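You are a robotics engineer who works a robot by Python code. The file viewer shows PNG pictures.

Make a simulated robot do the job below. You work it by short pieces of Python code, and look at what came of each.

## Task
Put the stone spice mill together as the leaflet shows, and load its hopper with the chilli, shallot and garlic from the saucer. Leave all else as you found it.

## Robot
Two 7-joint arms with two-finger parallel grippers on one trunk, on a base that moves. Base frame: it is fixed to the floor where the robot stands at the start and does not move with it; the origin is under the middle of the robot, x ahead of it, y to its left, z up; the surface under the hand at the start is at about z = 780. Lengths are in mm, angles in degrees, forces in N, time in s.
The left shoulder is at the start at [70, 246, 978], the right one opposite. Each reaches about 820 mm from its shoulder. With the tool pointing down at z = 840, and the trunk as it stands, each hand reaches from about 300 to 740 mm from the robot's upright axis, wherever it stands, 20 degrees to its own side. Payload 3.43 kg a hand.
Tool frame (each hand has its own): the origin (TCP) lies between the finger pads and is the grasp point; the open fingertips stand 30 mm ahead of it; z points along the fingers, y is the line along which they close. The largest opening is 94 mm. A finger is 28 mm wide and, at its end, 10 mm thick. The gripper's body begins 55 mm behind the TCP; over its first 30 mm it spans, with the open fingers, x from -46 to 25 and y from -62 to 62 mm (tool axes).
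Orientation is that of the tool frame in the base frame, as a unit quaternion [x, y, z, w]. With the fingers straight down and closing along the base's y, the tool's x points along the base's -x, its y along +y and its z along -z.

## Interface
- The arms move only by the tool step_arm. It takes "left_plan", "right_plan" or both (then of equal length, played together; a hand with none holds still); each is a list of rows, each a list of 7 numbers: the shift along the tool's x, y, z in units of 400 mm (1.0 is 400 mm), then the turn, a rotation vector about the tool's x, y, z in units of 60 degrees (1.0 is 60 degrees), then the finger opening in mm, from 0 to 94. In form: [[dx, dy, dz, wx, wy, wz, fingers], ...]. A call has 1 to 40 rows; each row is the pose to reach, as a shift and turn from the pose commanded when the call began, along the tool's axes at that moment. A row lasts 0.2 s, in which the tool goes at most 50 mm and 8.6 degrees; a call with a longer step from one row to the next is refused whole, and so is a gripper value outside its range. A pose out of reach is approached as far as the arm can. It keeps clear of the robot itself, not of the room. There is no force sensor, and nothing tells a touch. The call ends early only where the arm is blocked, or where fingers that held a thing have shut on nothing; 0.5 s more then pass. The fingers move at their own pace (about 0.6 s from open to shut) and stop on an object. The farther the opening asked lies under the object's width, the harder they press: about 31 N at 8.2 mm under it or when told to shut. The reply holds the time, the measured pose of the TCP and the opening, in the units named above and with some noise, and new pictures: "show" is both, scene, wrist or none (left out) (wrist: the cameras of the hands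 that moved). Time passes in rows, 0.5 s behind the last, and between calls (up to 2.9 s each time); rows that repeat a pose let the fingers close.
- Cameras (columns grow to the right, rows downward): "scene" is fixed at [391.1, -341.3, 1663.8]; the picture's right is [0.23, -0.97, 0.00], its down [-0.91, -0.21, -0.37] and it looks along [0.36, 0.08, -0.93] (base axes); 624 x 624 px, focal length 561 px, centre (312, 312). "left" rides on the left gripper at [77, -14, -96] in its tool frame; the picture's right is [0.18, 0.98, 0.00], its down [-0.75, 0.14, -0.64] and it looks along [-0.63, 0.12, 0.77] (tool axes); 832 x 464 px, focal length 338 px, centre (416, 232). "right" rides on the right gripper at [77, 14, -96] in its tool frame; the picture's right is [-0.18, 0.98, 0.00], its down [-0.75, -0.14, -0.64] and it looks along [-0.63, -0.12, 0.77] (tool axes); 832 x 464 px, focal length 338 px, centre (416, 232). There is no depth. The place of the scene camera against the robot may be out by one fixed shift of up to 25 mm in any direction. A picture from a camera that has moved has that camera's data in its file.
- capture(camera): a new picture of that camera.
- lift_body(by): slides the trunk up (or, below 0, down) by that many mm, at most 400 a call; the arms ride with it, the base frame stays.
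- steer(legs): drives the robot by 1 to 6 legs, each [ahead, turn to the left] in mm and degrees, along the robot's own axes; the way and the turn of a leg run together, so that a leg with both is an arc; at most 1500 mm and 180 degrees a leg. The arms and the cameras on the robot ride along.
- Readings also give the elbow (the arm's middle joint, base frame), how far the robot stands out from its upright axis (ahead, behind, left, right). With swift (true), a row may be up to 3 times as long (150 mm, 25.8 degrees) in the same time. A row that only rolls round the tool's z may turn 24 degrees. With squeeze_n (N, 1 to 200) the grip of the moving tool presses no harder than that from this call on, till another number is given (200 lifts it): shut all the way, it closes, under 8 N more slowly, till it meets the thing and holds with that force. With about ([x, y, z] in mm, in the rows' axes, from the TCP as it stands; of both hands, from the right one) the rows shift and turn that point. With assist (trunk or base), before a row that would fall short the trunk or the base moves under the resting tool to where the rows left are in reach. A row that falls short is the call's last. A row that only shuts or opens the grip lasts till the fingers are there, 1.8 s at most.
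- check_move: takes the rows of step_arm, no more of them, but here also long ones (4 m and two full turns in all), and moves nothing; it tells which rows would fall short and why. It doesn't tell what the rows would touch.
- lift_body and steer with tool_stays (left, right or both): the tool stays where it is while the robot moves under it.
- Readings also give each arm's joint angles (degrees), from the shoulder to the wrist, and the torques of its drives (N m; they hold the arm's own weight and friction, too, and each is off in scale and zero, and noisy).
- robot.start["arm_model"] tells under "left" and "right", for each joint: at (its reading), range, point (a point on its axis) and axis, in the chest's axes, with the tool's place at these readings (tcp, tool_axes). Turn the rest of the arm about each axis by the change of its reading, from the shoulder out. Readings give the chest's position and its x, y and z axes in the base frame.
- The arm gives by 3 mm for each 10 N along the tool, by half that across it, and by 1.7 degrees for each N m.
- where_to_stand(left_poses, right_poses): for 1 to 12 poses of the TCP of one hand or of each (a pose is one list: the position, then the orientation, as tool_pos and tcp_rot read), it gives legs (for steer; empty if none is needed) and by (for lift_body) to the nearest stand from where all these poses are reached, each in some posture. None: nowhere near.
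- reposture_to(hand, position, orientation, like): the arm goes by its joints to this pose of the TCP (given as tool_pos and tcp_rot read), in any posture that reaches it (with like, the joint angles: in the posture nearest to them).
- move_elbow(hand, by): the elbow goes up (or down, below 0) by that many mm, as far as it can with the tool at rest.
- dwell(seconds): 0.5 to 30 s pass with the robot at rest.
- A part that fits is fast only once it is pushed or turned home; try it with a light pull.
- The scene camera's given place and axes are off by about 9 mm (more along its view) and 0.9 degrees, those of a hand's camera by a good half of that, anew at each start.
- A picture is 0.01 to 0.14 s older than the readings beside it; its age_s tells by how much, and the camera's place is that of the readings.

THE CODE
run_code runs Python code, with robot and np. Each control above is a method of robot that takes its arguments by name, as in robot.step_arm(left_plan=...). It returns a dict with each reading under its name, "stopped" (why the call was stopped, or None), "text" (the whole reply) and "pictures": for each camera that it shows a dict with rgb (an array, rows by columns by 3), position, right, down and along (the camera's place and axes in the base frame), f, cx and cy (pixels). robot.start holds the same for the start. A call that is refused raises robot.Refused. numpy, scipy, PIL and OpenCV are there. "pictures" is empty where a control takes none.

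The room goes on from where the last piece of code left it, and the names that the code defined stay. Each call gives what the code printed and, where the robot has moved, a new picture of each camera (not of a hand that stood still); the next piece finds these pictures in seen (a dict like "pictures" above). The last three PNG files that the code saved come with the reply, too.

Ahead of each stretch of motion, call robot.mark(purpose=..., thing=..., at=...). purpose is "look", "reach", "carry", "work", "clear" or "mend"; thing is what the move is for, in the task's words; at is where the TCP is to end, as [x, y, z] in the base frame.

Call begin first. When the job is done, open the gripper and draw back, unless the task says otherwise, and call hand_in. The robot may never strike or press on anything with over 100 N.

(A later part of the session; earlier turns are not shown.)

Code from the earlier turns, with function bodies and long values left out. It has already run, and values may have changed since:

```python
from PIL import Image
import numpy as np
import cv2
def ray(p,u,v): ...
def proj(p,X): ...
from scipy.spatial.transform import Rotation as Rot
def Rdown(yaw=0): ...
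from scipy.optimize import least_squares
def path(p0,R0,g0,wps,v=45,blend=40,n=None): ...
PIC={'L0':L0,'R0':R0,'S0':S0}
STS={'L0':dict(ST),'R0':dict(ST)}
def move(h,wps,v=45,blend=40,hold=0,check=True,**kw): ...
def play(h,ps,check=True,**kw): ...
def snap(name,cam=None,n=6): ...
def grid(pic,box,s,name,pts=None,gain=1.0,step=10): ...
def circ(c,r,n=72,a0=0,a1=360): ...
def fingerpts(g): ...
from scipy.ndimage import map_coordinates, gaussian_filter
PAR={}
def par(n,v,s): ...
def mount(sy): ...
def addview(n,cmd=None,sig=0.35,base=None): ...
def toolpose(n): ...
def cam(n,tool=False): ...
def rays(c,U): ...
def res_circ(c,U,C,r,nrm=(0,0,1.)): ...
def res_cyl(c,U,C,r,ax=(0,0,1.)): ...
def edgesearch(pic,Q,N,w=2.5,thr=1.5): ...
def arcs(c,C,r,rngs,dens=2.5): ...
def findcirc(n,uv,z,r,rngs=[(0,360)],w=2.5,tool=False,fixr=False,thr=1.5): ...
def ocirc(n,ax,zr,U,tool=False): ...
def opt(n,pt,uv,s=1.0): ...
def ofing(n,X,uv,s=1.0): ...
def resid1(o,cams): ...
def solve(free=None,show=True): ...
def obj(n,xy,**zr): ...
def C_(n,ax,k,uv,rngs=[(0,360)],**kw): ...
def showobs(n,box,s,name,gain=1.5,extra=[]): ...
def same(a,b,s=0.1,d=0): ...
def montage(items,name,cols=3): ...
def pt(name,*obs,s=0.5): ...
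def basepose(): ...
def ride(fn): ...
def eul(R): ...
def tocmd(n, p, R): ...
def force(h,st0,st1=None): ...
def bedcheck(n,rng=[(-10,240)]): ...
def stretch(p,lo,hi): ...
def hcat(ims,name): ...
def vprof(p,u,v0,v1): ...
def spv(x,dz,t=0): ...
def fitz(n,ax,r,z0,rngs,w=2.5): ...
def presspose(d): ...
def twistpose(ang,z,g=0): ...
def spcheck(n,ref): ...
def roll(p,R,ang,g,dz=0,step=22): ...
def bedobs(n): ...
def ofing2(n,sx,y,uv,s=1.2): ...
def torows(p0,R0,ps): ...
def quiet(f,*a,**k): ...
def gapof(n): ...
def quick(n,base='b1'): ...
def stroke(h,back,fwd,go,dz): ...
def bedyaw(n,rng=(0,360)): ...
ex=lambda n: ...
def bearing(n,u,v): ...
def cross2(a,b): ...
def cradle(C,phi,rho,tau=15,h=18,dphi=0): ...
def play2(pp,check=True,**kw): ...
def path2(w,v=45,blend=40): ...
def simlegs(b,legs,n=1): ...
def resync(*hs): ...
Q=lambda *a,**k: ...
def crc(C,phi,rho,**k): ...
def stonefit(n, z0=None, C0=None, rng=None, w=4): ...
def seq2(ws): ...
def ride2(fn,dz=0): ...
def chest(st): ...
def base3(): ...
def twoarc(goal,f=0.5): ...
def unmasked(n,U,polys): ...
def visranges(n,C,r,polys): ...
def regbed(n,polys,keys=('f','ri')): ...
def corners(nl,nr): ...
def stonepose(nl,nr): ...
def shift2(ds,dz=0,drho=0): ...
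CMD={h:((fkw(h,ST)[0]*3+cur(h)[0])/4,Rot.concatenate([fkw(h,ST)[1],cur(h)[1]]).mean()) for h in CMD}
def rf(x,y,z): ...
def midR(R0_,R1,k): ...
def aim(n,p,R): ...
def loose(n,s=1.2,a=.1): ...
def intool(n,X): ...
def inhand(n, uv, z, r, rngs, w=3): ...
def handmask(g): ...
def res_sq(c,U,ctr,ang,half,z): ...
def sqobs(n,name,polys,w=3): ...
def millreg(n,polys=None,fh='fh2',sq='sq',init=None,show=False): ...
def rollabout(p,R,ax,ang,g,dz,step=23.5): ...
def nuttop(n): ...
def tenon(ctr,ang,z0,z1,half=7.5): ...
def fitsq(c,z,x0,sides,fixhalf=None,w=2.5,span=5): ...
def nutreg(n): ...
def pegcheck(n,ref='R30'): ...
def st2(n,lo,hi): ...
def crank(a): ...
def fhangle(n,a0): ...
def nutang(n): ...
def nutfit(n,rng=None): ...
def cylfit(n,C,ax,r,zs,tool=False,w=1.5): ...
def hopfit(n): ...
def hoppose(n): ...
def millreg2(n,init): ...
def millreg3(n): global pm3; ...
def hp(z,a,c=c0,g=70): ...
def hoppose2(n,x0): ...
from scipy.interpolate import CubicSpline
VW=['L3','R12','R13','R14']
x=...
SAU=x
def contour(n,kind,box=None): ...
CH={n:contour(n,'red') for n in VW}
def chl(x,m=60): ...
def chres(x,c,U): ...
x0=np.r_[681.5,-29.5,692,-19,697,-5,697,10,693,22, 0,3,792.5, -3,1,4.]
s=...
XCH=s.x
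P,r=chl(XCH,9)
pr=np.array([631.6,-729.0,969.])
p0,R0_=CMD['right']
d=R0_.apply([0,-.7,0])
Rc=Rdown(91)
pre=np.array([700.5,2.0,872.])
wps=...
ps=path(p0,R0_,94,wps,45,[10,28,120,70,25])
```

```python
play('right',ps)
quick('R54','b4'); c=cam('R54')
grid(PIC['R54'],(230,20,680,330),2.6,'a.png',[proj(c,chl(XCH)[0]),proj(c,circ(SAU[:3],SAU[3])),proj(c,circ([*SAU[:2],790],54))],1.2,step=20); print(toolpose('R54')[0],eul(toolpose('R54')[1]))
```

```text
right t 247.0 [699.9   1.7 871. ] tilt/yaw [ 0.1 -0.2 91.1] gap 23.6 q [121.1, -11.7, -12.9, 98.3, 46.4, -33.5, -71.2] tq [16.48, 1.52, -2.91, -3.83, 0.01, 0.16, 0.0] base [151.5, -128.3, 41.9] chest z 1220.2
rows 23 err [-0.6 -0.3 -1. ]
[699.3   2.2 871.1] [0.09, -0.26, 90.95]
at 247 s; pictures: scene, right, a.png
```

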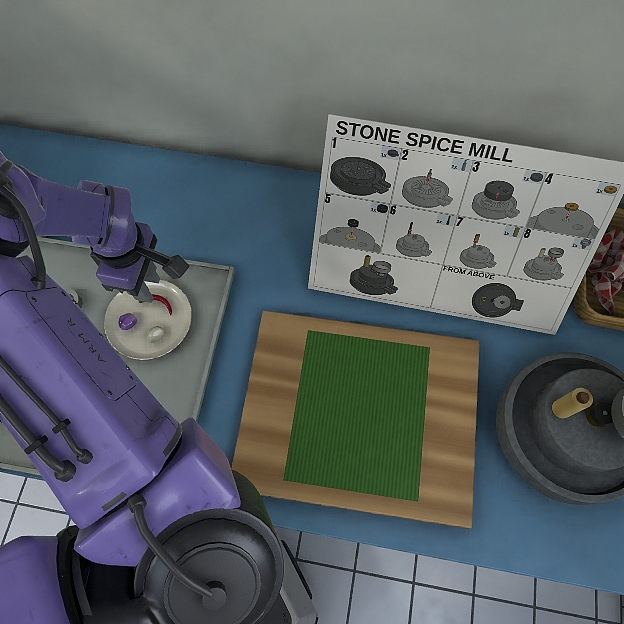

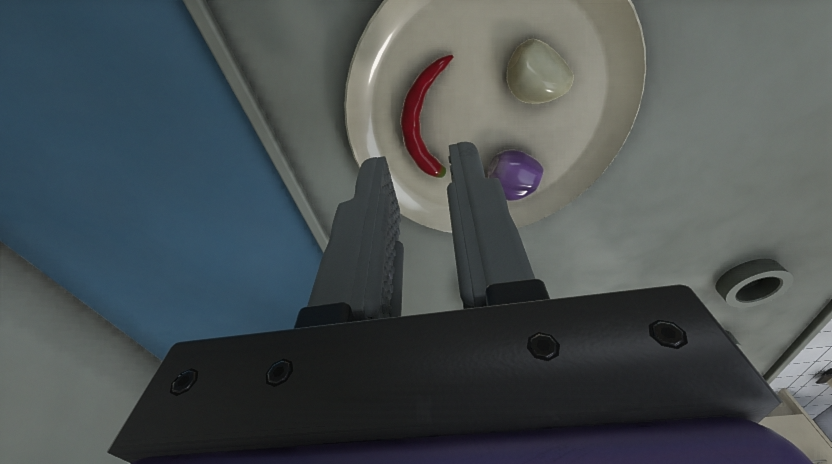

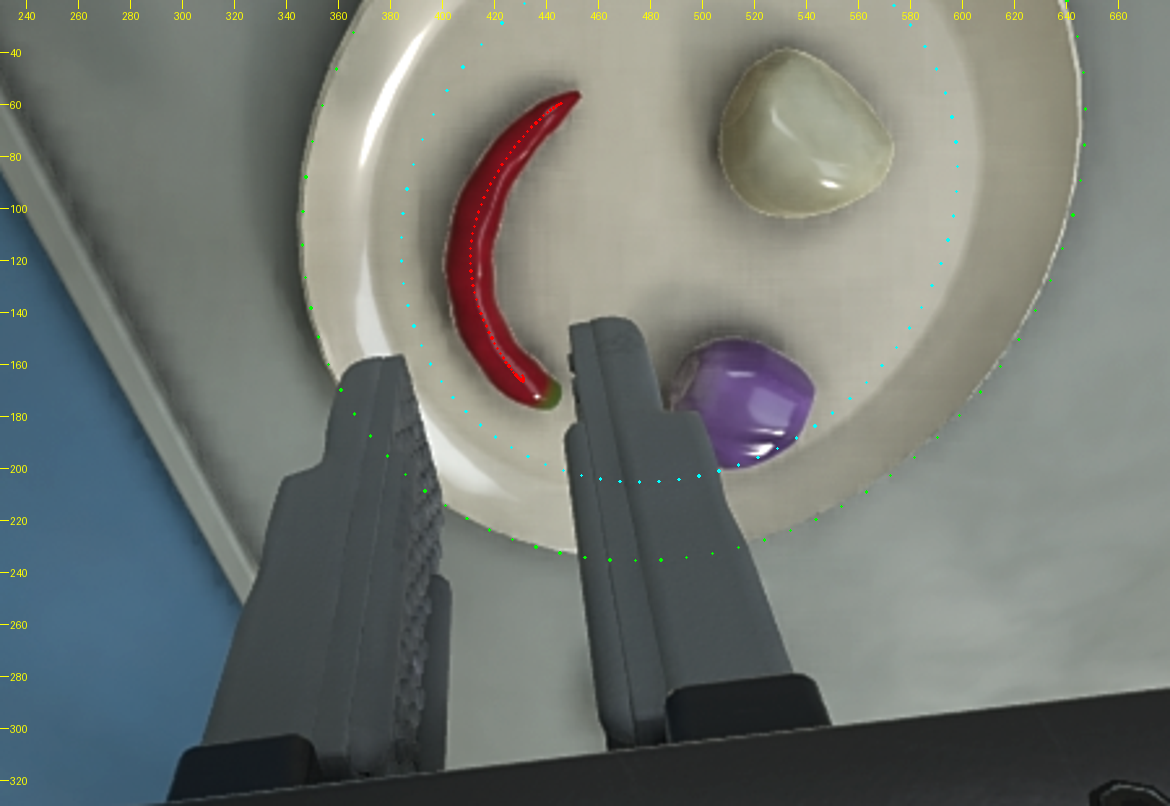

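```python
VW2=VW+['R54']; CH['R54']=contour('R54','red')
UR={n:edgesearch(cam(n),*arcs(cam(n),SAU[:3],SAU[3],[(0,360)],4),2.5 if n=='R54' else 1.5) for n in VW2}
xf=np.array([790.,57])
for it in range(3):
    UF={n:edgesearch(cam(n),*arcs(cam(n),[*SAU[:2],xf[0]],xf[1],rg,3),3 if it==0 else 2,thr=.8) for n,rg in [('R54',[(115,220)]),('R12',[(110,260)]),('L3',[(120,270)]),('R13',[(120,190)])]}
    def f(y):
        PAR['vR54'][:3]=y[22:25]; cs={n:cam(n) for n in VW2}
        return np.r_[np.concatenate([chres(y[:16],cs[n],U[U[:,0]>2][::2]) for n,U in CH.items()]),(y[:16]-XCH)*.1,
            np.concatenate([res_circ(cs[n],U,y[16:19],y[19]) for n,U in UR.items()]),np.concatenate([res_circ(cs[n],U,np.r_[y[16:18],y[20]],y[21])*.5 for n,U in UF.items() if len(U)]),y[22:25]*.3]
    s=least_squares(f,np.r_[XCH,SAU,xf,PAR['vR54'][:3]],loss='cauchy',f_scale=.5); y=s.x; f(y); SAU=y[16:20]; xf=y[20:22]
XCH=y[:16]; print(SAU,xf,y[22:],{n:len(U) for n,U in UF.items()}); P,r=chl(XCH,11); print(np.c_[P,r,P[:,2]-r].round(1)); print(intool('R54',P))
c=cam('R54'); grid(PIC['R54'],(330,0,660,250),3.5,'a.png',[proj(c,chl(XCH)[0]),UR['R54'],UF['R54']],1.2,step=20)
ct=cam('R54',True)
for u,v in [(449,145),(465,141),(476,145),(484,177),(498,178),(512,220),(535,279),(385,156),(362,163),(354,198),(338,204),(308,306)]:
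    o,d=ray(ct,u,v); print((u,v),(o+d*(15.5-o[0])/d[0]).round(1))
```

```text
[664.    2.2 798.1  71.9] [789.5  58.5] [-0.3  0.3  0.7] {'R54': 45, 'R12': 57, 'L3': 48, 'R13': 21}
[[680.  -30.2 790.5   1.  789.6]
 [683.8 -29.4 791.7   1.9 789.7]
 [689.2 -26.4 792.7   2.8 789.9]
 [695.1 -21.3 793.5   3.4 790.1]
 [700.1 -14.6 794.2   3.9 790.4]
 [703.2  -6.3 794.8   4.2 790.6]
 [703.3   2.9 795.2   4.3 790.9]
 [701.4  11.8 795.4   4.3 791.1]
 [698.6  18.7 795.5   4.1 791.4]
 [696.   22.  795.5   3.7 791.7]
 [694.8  20.2 795.3   3.2 792.1]]
[[ 32.8  19.3  81.1]
 [ 32.   15.6  80. ]
 [ 29.1  10.1  79. ]
 [ 24.1   4.1  78.1]
 [ 17.5  -1.1  77.5]
 [  9.3  -4.2  77. ]
 [ -0.   -4.5  76.6]
 [ -8.9  -2.8  76.4]
 [-15.9  -0.   76.3]
 [-19.2   2.5  76.4]
 [-17.4   3.8  76.6]]
(449, 145) [15.5 12.7 29.4]
(465, 141) [15.5 18.9 30.4]
(476, 145) [15.5 22.4 25.6]
(484, 177) [15.5 21.9  3. ]
(498, 178) [15.5 26.   1.1]
(512, 220) [ 15.5  25.7 -20.2]
(535, 279) [ 15.5  26.2 -41. ]
(385, 156) [ 15.5 -12.4  29.5]
(362, 163) [ 15.5 -21.4  26.9]
(354, 198) [ 15.5 -21.1   2.9]
(338, 204) [ 15.5 -26.3   0.8]
(308, 306) [ 15.5 -26.  -40.8]
at 247 s; pictures: a.png
```

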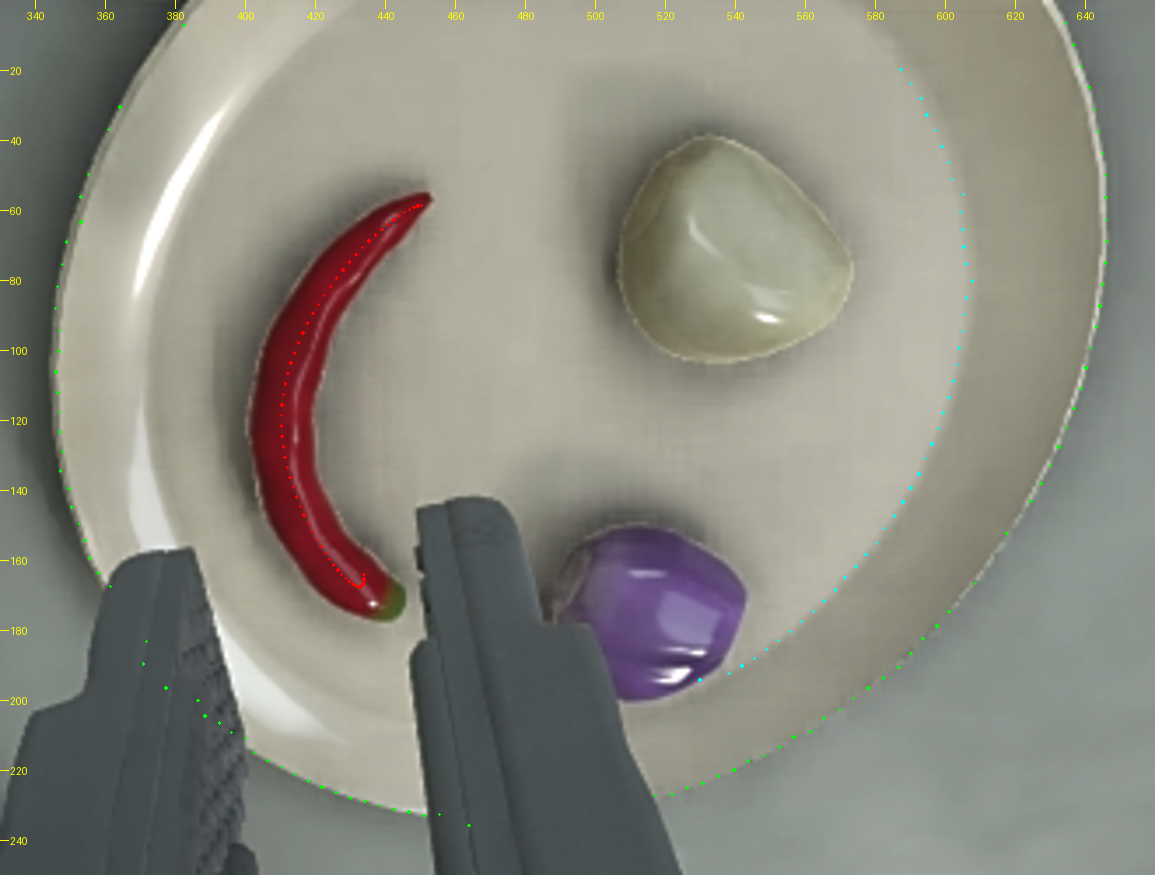

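```python
pg,Rg=aim('R54',[701.8,2.0,821.4],Rdown(91)); print(pg,eul(Rg))
robot.mark(purpose='reach',thing='chilli',at=[701.8,2.0,821.4])
move('right',[(pg+[0,0,18],Rg,19),(pg,Rg,19)],v=18,blend=5,squeeze_n=8)
quick('R55','b4'); print(toolpose('R55')[0],force('right',STS['R54']))
def regsau(n,chilli=True):
    PAR['v'+n][:3]=PAR['vR54'][:3]
    Uc=contour(n,'red') if chilli else None
    for it in range(2):
        c=cam(n); U=edgesearch(c,*arcs(c,SAU[:3],SAU[3],[(0,360)],4),4 if it==0 else 2)
        def f(y):
            PAR['v'+n][:3]=y; c=cam(n)
            return np.r_[res_circ(c,U,SAU[:3],SAU[3]),chres(XCH,c,Uc[::2]) if chilli else [],y*.3]
        s=least_squares(f,PAR['v'+n][:3].copy(),loss='cauchy',f_scale=.5); f(s.x)
    print(n,s.x,toolpose(n)[0],np.median(np.abs(s.fun)).round(2))
regsau('R55'); print(intool('R55',chl(XCH,11)[0]))
```

```text
[703.4   1.5 821.6] [-0.09, 0.26, 91.05]
right t 248.4 [703.7   1.1 822.8] tilt/yaw [ 0.   0.3 91. ] gap 20.6 q [112.4, -10.1, -12.8, 92.1, 45.2, -30.0, -71.5] tq [15.37, 1.07, -2.25, -3.84, 0.1, 0.19, 0.02] base [151.5, -128.3, 41.9] chest z 1220.3
rows 5 err [ 0.3 -0.4  1.2]
[702.8   1.7 822.1] (array([-0. , -1.3,  3. ]), [0.07, -0.02, 0.01])
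R55 [-1.1  0.5  0.2] [701.7   2.2 822.3] 0.3
[[ 31.9  22.2  32. ]
 [ 31.2  18.4  30.8]
 [ 28.2  12.9  29.8]
 [ 23.3   7.   28.9]
 [ 16.6   1.8  28.2]
 [  8.4  -1.3  27.6]
 [ -0.8  -1.7  27.1]
 [ -9.8   0.1  26.8]
 [-16.7   2.9  26.7]
 [-20.1   5.4  26.8]
 [-18.2   6.7  27. ]]
at 248 s; pictures: scene, right
```

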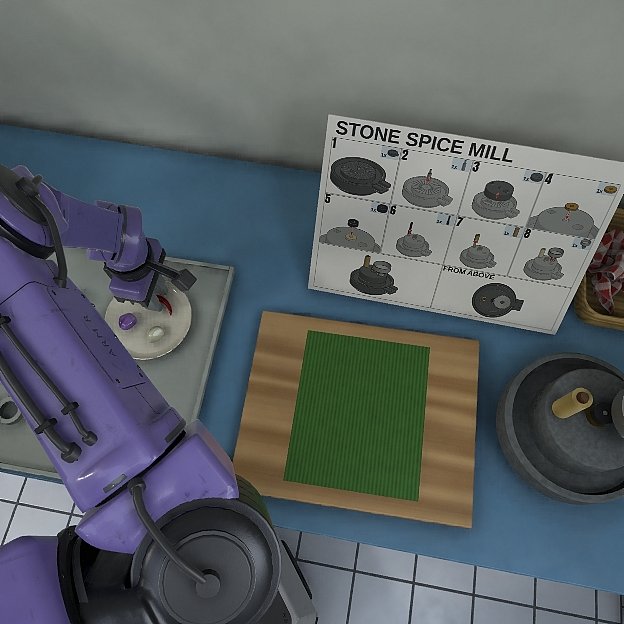

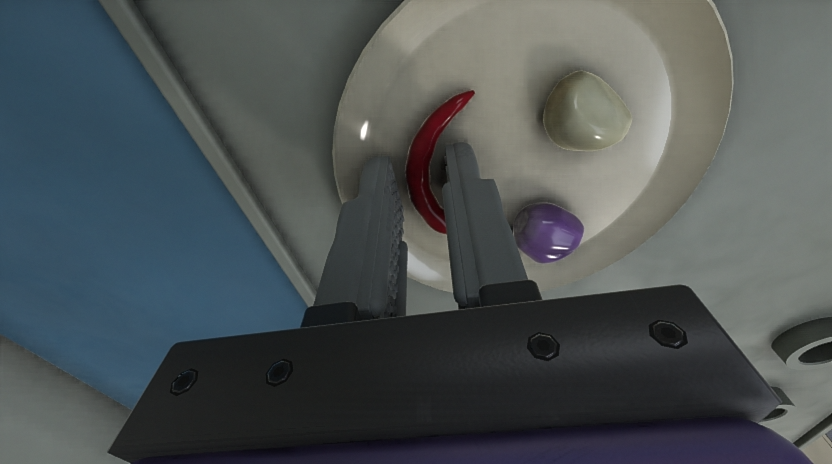

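```python
play('right',[(pg,Rg,0)],squeeze_n=8)
quick('R56','b4'); print(force('right',STS['R54'])); regsau('R56',False)
Pc55=intool('R55',chl(XCH)[0])
ct=cam('R56',True); grid(PIC['R56'],(330,50,650,290),3.5,'a.png',[proj(ct,Pc55)],1.4,step=20);
```

```text
right t 249.4 [703.2   1.1 822.7] tilt/yaw [ 0.1  0.1 91. ] gap 12.8 q [112.5, -9.8, -12.6, 92.3, 45.2, -29.6, -72.0] tq [14.86, 0.49, -2.7, -3.69, -0.03, 0.19, 0.1] base [151.5, -128.3, 41.9] chest z 1220.9
rows 1 err [-0.2 -0.4  1.1]
(array([-0.4, -1.1,  3.6]), [0.36, 0.02, 0.06])
R56 [-1.5 -0.2  0.4] [700.9   1.1 823. ] 0.25
at 249 s; pictures: scene, right, a.png
```

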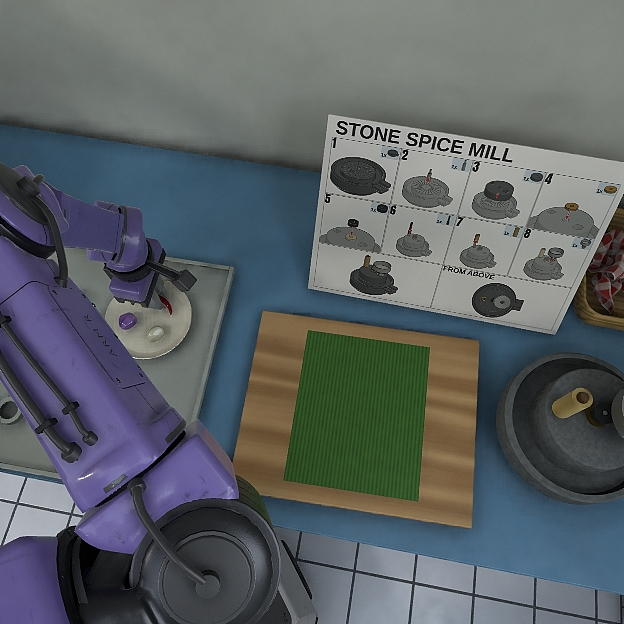

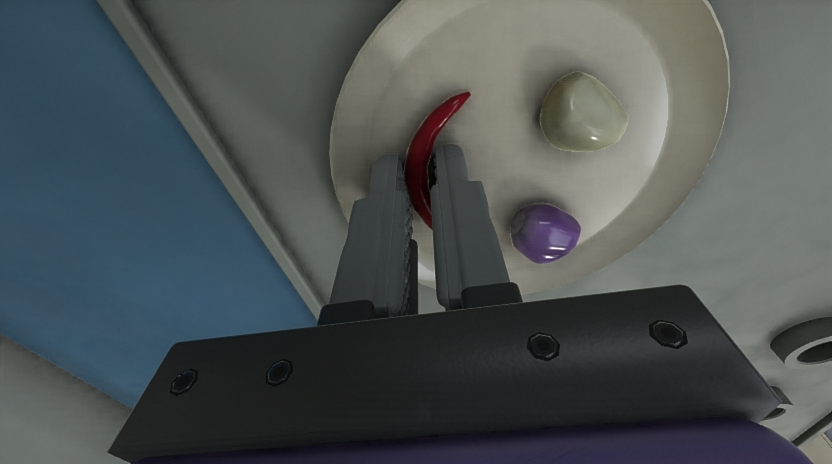

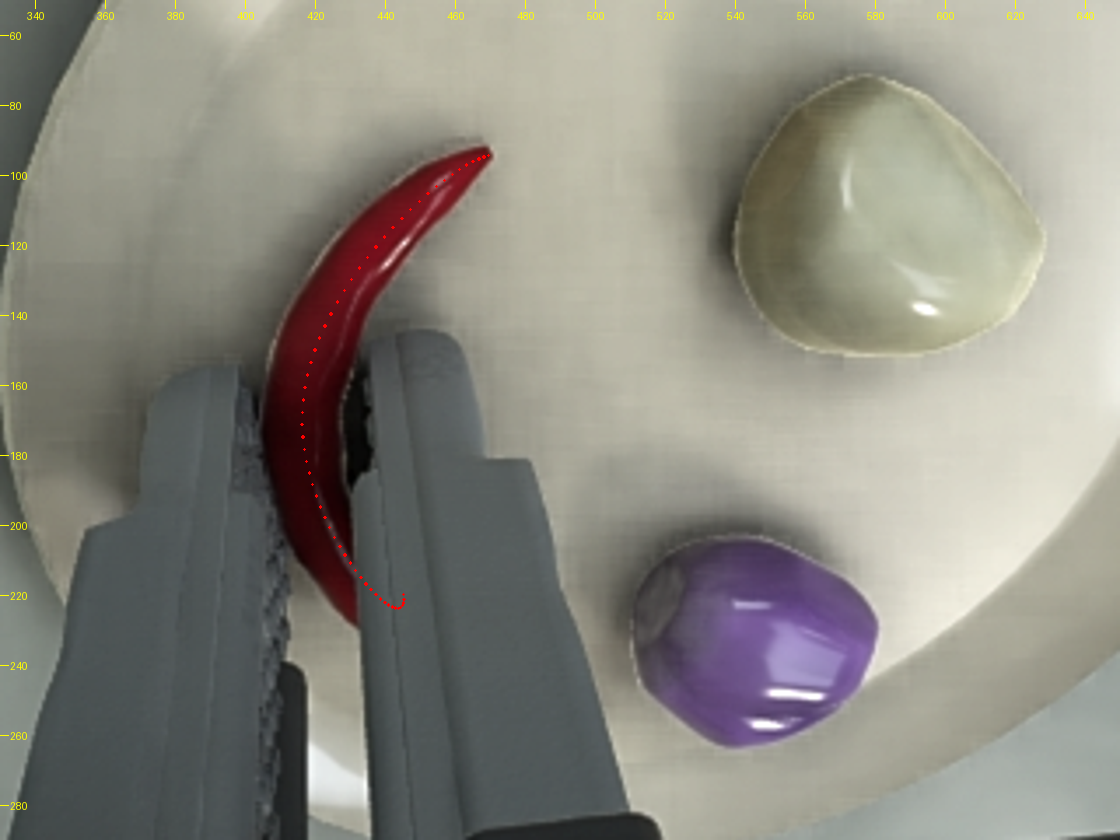

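```python
robot.mark(purpose='carry',thing='chilli',at=[636,-729,958])
play('right',[(pg+[0,0,z],Rg,0) for z in (4,14,30,42)])
quick('R57','b4'); regsau('R57',False)
ct=cam('R57',True); grid(PIC['R57'],(330,20,650,290),3.5,'a.png',[proj(ct,Pc55)],1.4,step=20);
```

```text
right t 250.8 [703.   -0.1 863.3] tilt/yaw [ 0.1  0.2 90.8] gap 12.9 q [119.7, -10.8, -12.6, 97.0, 44.3, -32.8, -70.0] tq [16.58, 0.28, -3.04, -3.71, -0.01, 0.0, 0.07] base [151.5, -128.3, 41.9] chest z 1220.9
rows 4 err [-0.4 -1.6 -0.3]
R57 [-1.3  1.2 -0.1] [700.9   2.  863.8] 0.23
at 251 s; pictures: scene, right, a.png
```

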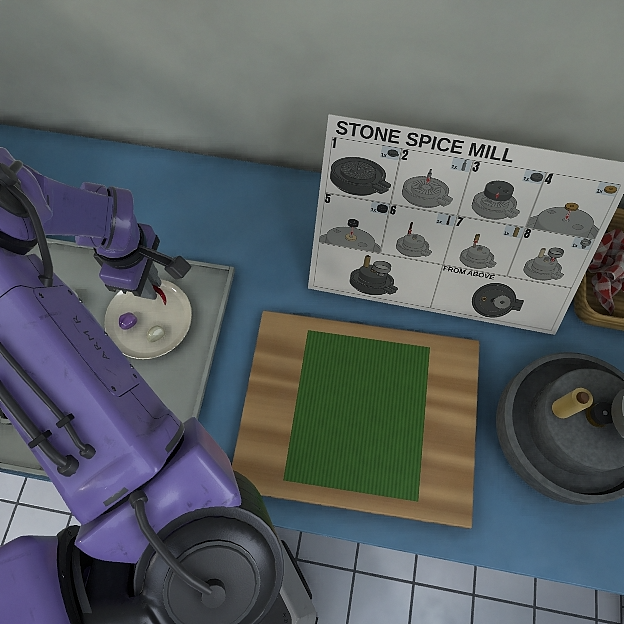

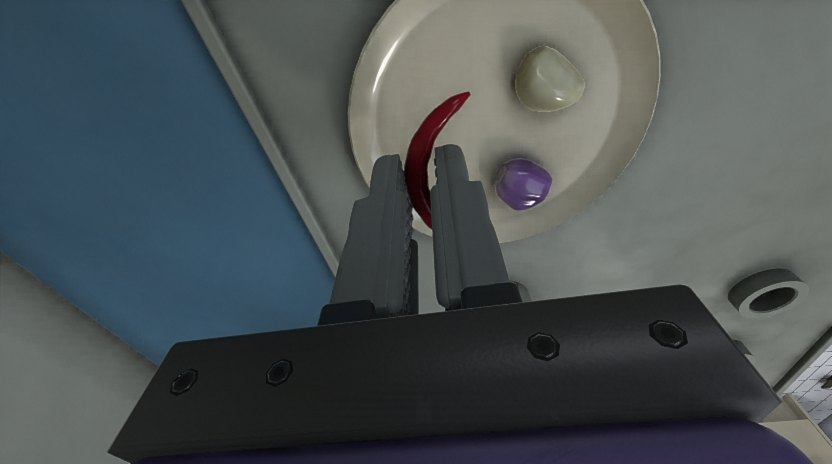

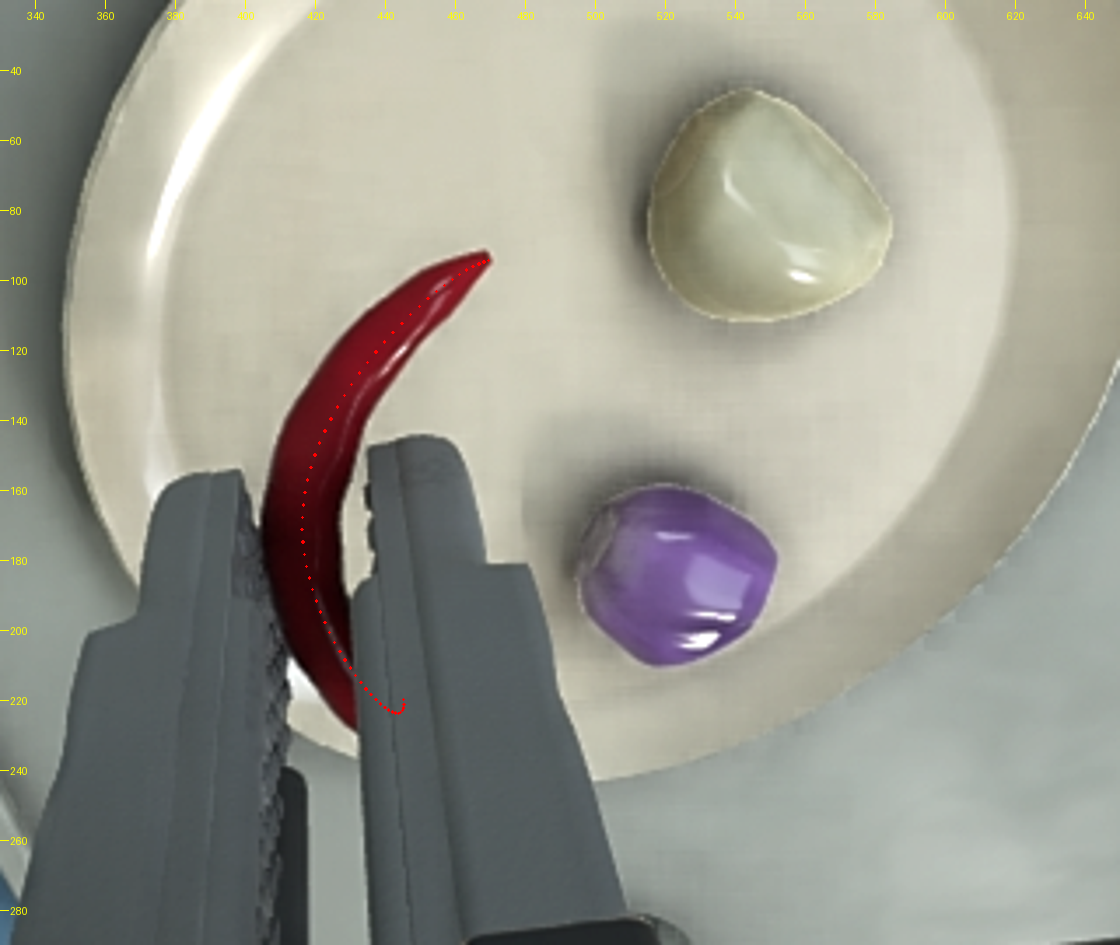

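```python
HOP=np.array([632.6,-731.3,960.0]); OFFM=np.array([1.3,-2.3,-2])
Rh=Rdown(20); ph=HOP-Rh.apply([4,9,0])-OFFM; ph[2]=1008
robot.mark(purpose='carry',thing='chilli',at=[round(ph[0]),round(ph[1]),958])
p0,R0_=CMD['right']
wps=[(np.array([703,-10,915.]),Rdown(90),0),(np.array([705,-170,1010.]),Rdown(74),0),(np.array([698,-480,1050.]),Rdown(44),0),(ph+[0,0,37],Rh,0),(ph,Rh,0)]
ps=path(p0,R0_,0,wps,42,[30,90,120,30]); print(np.array([np.r_[p,eul(R_)[2],g] for p,R_,g in ps]).round(0)[-8:])
play('right',ps)
quick('R58','b4'); print(intool('R58',HOP))
x58,Us=hoppose2('R58',np.r_[intool('R58',HOP-[0.7,-1.6,0.3]),0,0]); grid(PIC['R58'],(280,0,620,290),3.2,'a.png',Us,1.5,step=20);
```

```text
[[ 681. -546. 1048.   38.    0.]
 [ 673. -585. 1048.   34.    0.]
 [ 664. -625. 1047.   30.    0.]
 [ 655. -665. 1046.   27.    0.]
 [ 646. -704. 1046.   23.    0.]
 [ 639. -733. 1039.   20.    0.]
 [ 638. -736. 1020.   20.    0.]
 [ 638. -736. 1008.   20.    0.]]
right t 255.9 [ 639.2 -737.4 1006.3] tilt/yaw [ 0.1 -0.  20.1] gap 12.8 q [151.1, 61.4, -105.6, 70.5, 69.6, -75.9, -82.9] tq [-1.91, -17.17, -5.87, -5.2, -0.06, 0.13, 0.02] base [151.5, -128.3, 41.9] chest z 1221.0
rows 23 err [ 1.1 -1.3 -1.7]
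[ 2.9  7.6 46.3]
R58 [4.05, 8.16, 46.16, 0.73, 1.93] [53, 33, 32, 8] 0.56
at 256 s; pictures: scene, right, a.png
```

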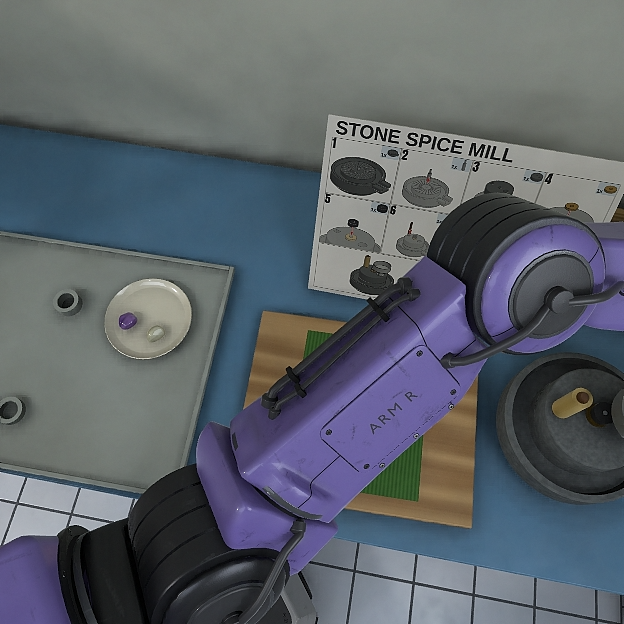

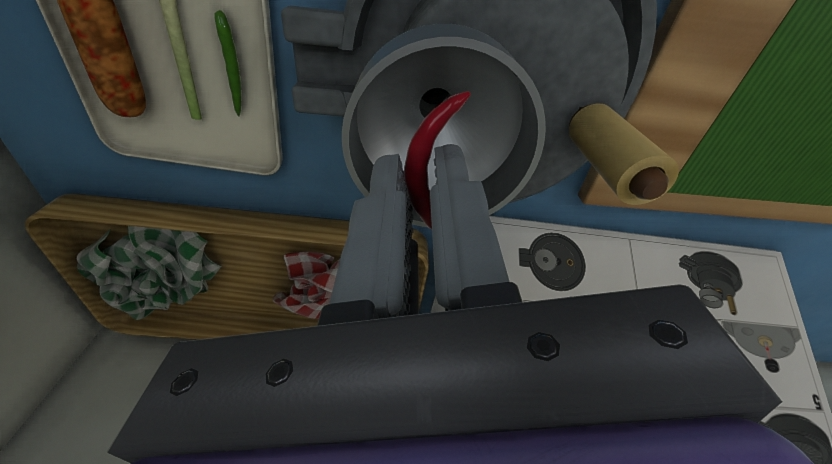

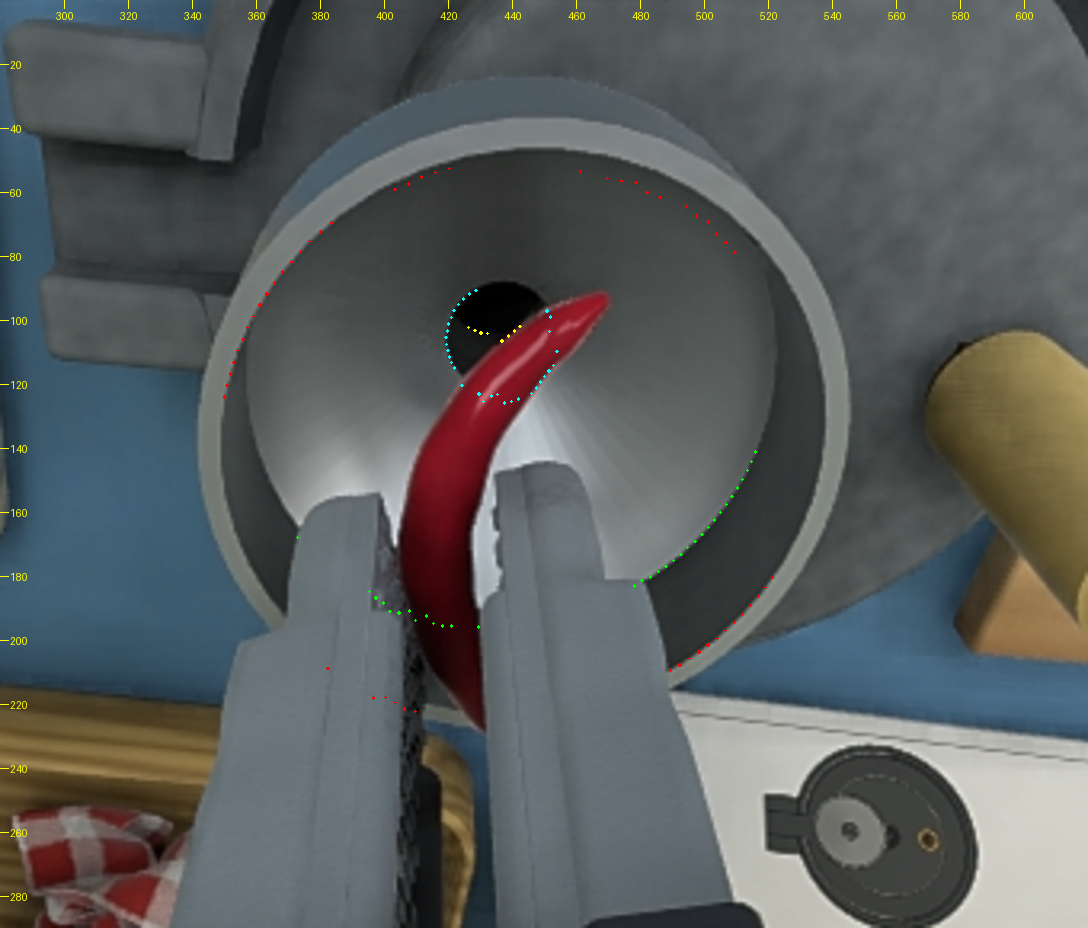

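```python
def rimfit(n,x0,rg=[(-125,150)]):
    c=cam(n,True); x=np.array(x0,float)
    for w in (5,3,1.5):
        U=edgesearch(c,*arcs(c,x,40.8,rg,2),w,thr=4)
        s=least_squares(lambda x:res_circ(c,U,x,40.8),x,loss='cauchy',f_scale=.5); x=s.x
    print(n,'rim in tool',x,len(U),np.median(np.abs(s.fun)).round(2)); return x
xr=rimfit('R58',[5.5,8.5,45])
pl=ph+Rh.apply([xr[0]-4,xr[1]-9,xr[2]+1.0]); print(pl)
assert np.abs(pl-[ph[0],ph[1],961]).max()<4
move('right',[(pl+[0,0,20],Rh,0),(pl,Rh,0)],v=16,blend=5)
snap('R59',n=6); print(force('right',STS['R58'])); rimfit('R59',[4,9,-1],[(-70,80)])
```

```text
R58 rim in tool [ 5.3  9.9 46.2] 116 0.1
[ 636.6 -735.7  960.8]
right t 257.4 [ 638.1 -737.3  958.2] tilt/yaw [ 0.1 -0.  20.1] gap 12.8 q [150.2, 66.1, -101.5, 69.3, 67.9, -69.8, -85.0] tq [-2.11, -16.33, -5.73, -5.07, -0.07, 0.13, 0.03] base [151.5, -128.3, 41.9] chest z 1220.4
rows 5 err [ 1.5 -1.6 -2.6]
R59 cam [ 561.5 -749.7 1053.6] in tool [ 76.2  14.9 -95.4]
(array([-0. ,  0.7,  1.3]), [-0.1, -0.03, 0.0])
R59 rim in tool [ 3.8  9.  -1.4] 66 0.1
at 257 s; pictures: scene, right
```

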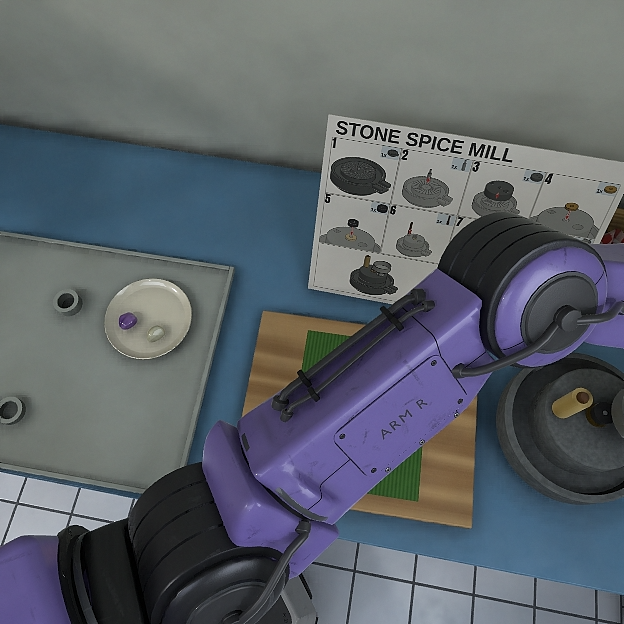

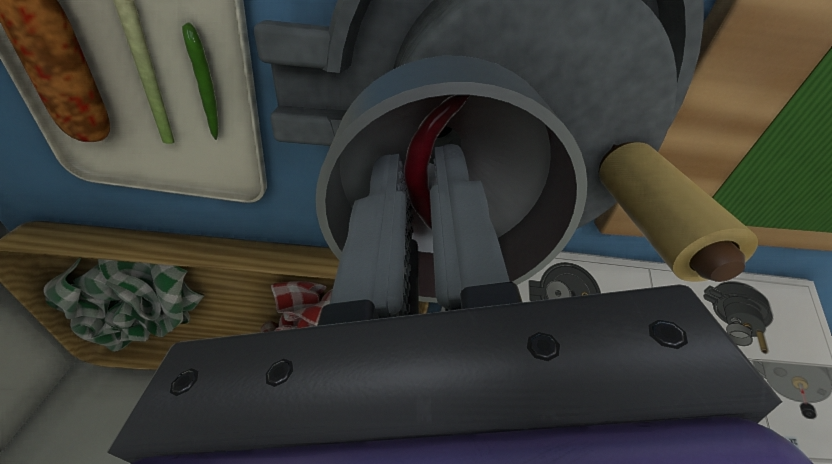

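```python
robot.mark(purpose='clear',thing='chilli',at=[round(pl[0]),round(pl[1]),1020])
play('right',[(pl,Rh,20)])
snap('R60',n=6)
# convex shapes from outlines
def outline(n,C,r0,kind):
    c=cam(n); q=np.ravel(proj(c,C)); img=cv2.resize(np.clip(PIC[n]['rgbf'],0,255).astype(np.uint8),None,fx=3,fy=3,interpolation=cv2.INTER_CUBIC)
    sph=np.random.RandomState(0).randn(800,3); sph/=np.linalg.norm(sph,axis=1)[:,None]
    m=np.zeros(img.shape[:2],np.uint8)
    for k,val in ((1.55,cv2.GC_PR_BGD),(1.05,cv2.GC_PR_FGD),(.65,cv2.GC_FGD)):
        cv2.fillConvexPoly(m,cv2.convexHull(np.int32(proj(c,C+sph*r0*k)*3)),int(val))
    cv2.grabCut(img,m,None,np.zeros((1,65)),np.zeros((1,65)),4,cv2.GC_INIT_WITH_MASK)
    cs,_=cv2.findContours(np.uint8(m&1),cv2.RETR_EXTERNAL,cv2.CHAIN_APPROX_NONE); cc=max(cs,key=cv2.contourArea); return (cc[:,0]+.5)/3
SH={n:contour(n,'purple') for n in ['L1','L3','R12','R13','R14','R56','R57']}
def polar(n,C,r0):
    c=cam(n); sph=np.random.RandomState(0).randn(1500,3); sph/=np.linalg.norm(sph,axis=1)[:,None]; H=proj(c,C+sph*r0); q=H.mean(0); L=np.linalg.cholesky(np.cov(H.T)*3)
    th=np.linspace(0,2*np.pi,120,endpoint=False); rs=np.linspace(.6,1.45,70); D=np.stack([np.cos(th),np.sin(th)],1)@L.T
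    X=q+D[:,None]*rs[None,:,None]; im=np.stack([map_coordinates(PIC[n]['rgbf'][...,k],[X[...,1]-.5,X[...,0]-.5],order=1) for k in range(3)])
    ch=np.stack([im.mean(0),(im[1]-im[2])*3,(im[1]-im[0])*3]); G=np.linalg.norm(gaussian_filter(ch,(0,.7,1.2),order=(0,0,1)),axis=0); G=np.sqrt(G)
    G=np.r_[G,G,G]; S=G[0].copy(); B=[]; K=np.abs(np.arange(70)[:,None]-np.arange(70)); pen=.08*K**2
    for g in G[1:]: T=S[None]-pen; B.append(T.argmax(1)); S=T.max(1)+g
    i=S.argmax(); I=[i]
    for b in B[::-1]: i=b[i]; I.append(i)
    I=np.array(I[::-1])[120:240]; return X[np.arange(120),I]
GA={n:polar(n,np.array([640.9,-18.5,796.5]),np.array([14,13.5,9.5])) for n in ['L3','L25','R12','R13','R54','R56','R57']}
montage([(n,*U.mean(0),55 if n[0]=='R' else 30,1.2,[U]) for n,U in GA.items()]+[(n,*SH[n].mean(0),55,1.2,[SH[n]]) for n in ['R56']],'a.png',4)
```

```text
right t 258.0 [ 638.2 -737.2  957.8] tilt/yaw [ 0.1 -0.  20.1] gap 19.4 q [150.2, 66.1, -101.5, 69.3, 67.8, -69.8, -85.0] tq [-1.4, -16.57, -5.92, -5.1, 0.03, 0.09, 0.04] base [151.5, -128.3, 41.9] chest z 1220.4
rows 1 err [ 1.6 -1.5 -3. ]
R60 cam [ 561.5 -749.6 1053.2] in tool [ 76.2  15.  -95.4]
at 258 s; pictures: scene, right, a.png
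```

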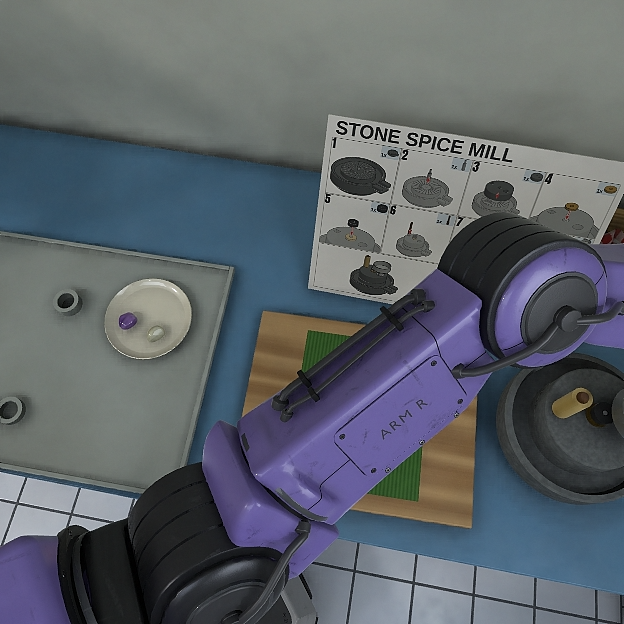

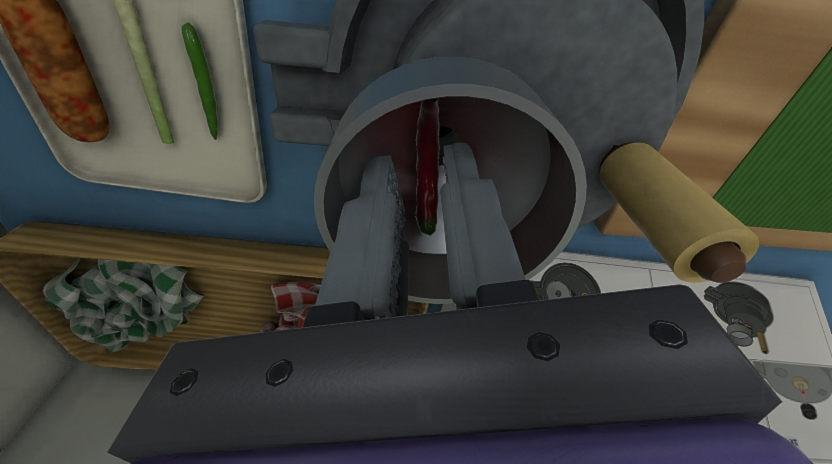

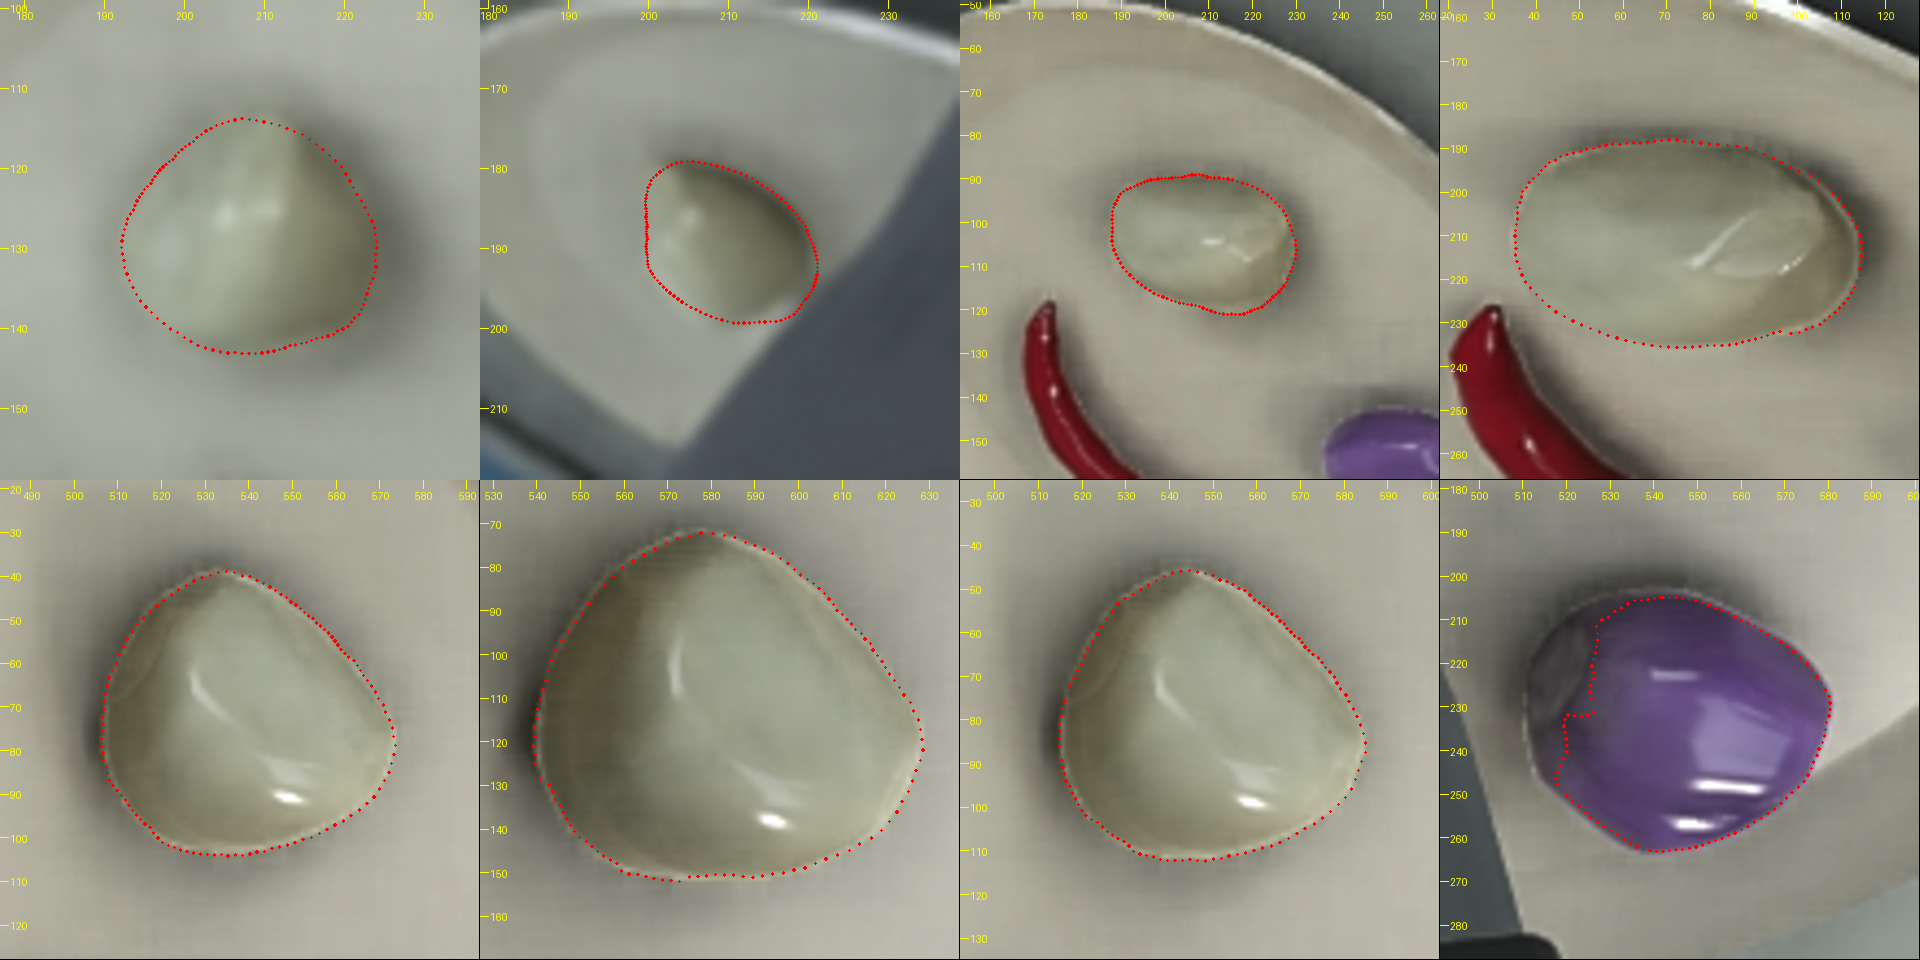

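```python
snap('S60',n=10)
cS=cam('S60')
for w in (3,1.5):
    U=edgesearch(cS,*arcs(cS,SAU[:3],SAU[3],[(0,360)],3),w); b=cS['position'].copy()
    s=least_squares(lambda y:res_circ({**cS,'position':b+[*y,0]},U,SAU[:3],SAU[3]),[0,0],loss='cauchy',f_scale=.5); cS['position']=b+[*s.x,0]; print(s.x)
_cam=cam
def cam(n,tool=False): return cS if n=='S60' else _cam(n,tool)
GA['S60']=polar('S60',np.array([640.9,-18.5,796.5]),np.array([14,13.5,9.5]))
SH={n:polar(n,np.array([650.5,33.1,799.5]),np.array([13.5,13.5,11])) for n in ['L1','L3','R12','R13','R14','R56','R57','S60']}
def fitell(OO,x0):
    def f(x):
        A=np.diag(1/x[3:6])@Rot.from_rotvec(x[6:9]).as_matrix().T; out=[]
        for n,U in OO.items():
            c=cam(n); D=rays(c,U)@A.T; D/=np.linalg.norm(D,axis=1)[:,None]; V=A@(x[:3]-c['position']); out.append((np.sqrt(V@V-(D@V)**2)-1)*12)
        return np.r_[np.concatenate(out),x[6:8]*1]
    s=least_squares(f,x0,loss='soft_l1',f_scale=.5); x=s.x; M=Rot.from_rotvec(x[6:]).as_matrix(); S=M@np.diag(x[3:6]**2)@M.T
    print(x[:6].round(1),'\n',M.T.round(2).tolist(),np.median(np.abs(s.fun)).round(2),'half height',np.sqrt(S[2,2]).round(1))
    print('width by yaw',{a:round(2*float(np.sqrt(Rdown(a).apply([0,1,0])@S@Rdown(a).apply([0,1,0]))),1) for a in range(-60,121,15)}); return x
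XG=fitell(GA,np.r_[640.9,-18.5,796.5,15,13,9.5,0,0,.1]); XS=fitell(SH,np.r_[650.5,33.1,799.5,14,12,11,0,0,.1])
def hull(OO,C):
    g=np.mgrid[-22:22.1:.5,-22:22.1:.5,0:26:.5]; X=np.stack([g[0]+C[0],g[1]+C[1],g[2]+789.5],-1); ok=np.ones(X.shape[:3],bool)
    for n,U in OO.items():
        m=np.zeros((624*4,832*4),np.uint8); cv2.fillConvexPoly(m,cv2.convexHull(np.int32(U*4)),1); m=cv2.dilate(m,np.ones((5,5),np.uint8)); q=np.int32(proj(cam(n),X)*4); q[...,0]=q[...,0].clip(0,832*4-1); q[...,1]=q[...,1].clip(0,624*4-1); ok&=m[q[...,1],q[...,0]]>0
    H=(ok*(g[2]+.5)).max(2); im=cv2.applyColorMap(np.uint8(H*10),cv2.COLORMAP_TURBO)[...,::-1]; print(H.max()); return Image.fromarray(im[::-1,::-1].copy()).resize((445,445),Image.NEAREST)
hcat([hull(SH,XS),hull(GA,XG),grid(PIC['S60'],(110,300,170,360),7.4,None,[SH['S60'],GA['S60']],1.1)],'a.png')
```

```text
[-1.2  0. ]
[0. 0.]
[641.4 -17.8 795.3  15.8  12.2  10.3] 
 [[0.76, -0.65, 0.03], [0.64, 0.76, 0.11], [-0.09, -0.07, 0.99]] 0.45 half height 10.4
width by yaw {-60: 25.3, -45: 24.5, -30: 24.7, -15: 25.9, 0: 27.7, 15: 29.5, 30: 30.9, 45: 31.5, 60: 31.4, 75: 30.4, 90: 28.8, 105: 26.9, 120: 25.3}
[651.1  33.4 798.   15.3  13.   10.8] 
 [[0.78, -0.63, -0.0], [0.62, 0.76, 0.21], [-0.13, -0.16, 0.98]] 0.3 half height 10.9
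width by yaw {-60: 26.5, -45: 25.9, -30: 26.0, -15: 26.7, 0: 27.9, 15: 29.1, 30: 30.1, 45: 30.6, 60: 30.6, 75: 29.9, 90: 28.8, 105: 27.6, 120: 26.5}
23.5
23.0
at 258 s; pictures: a.png
```

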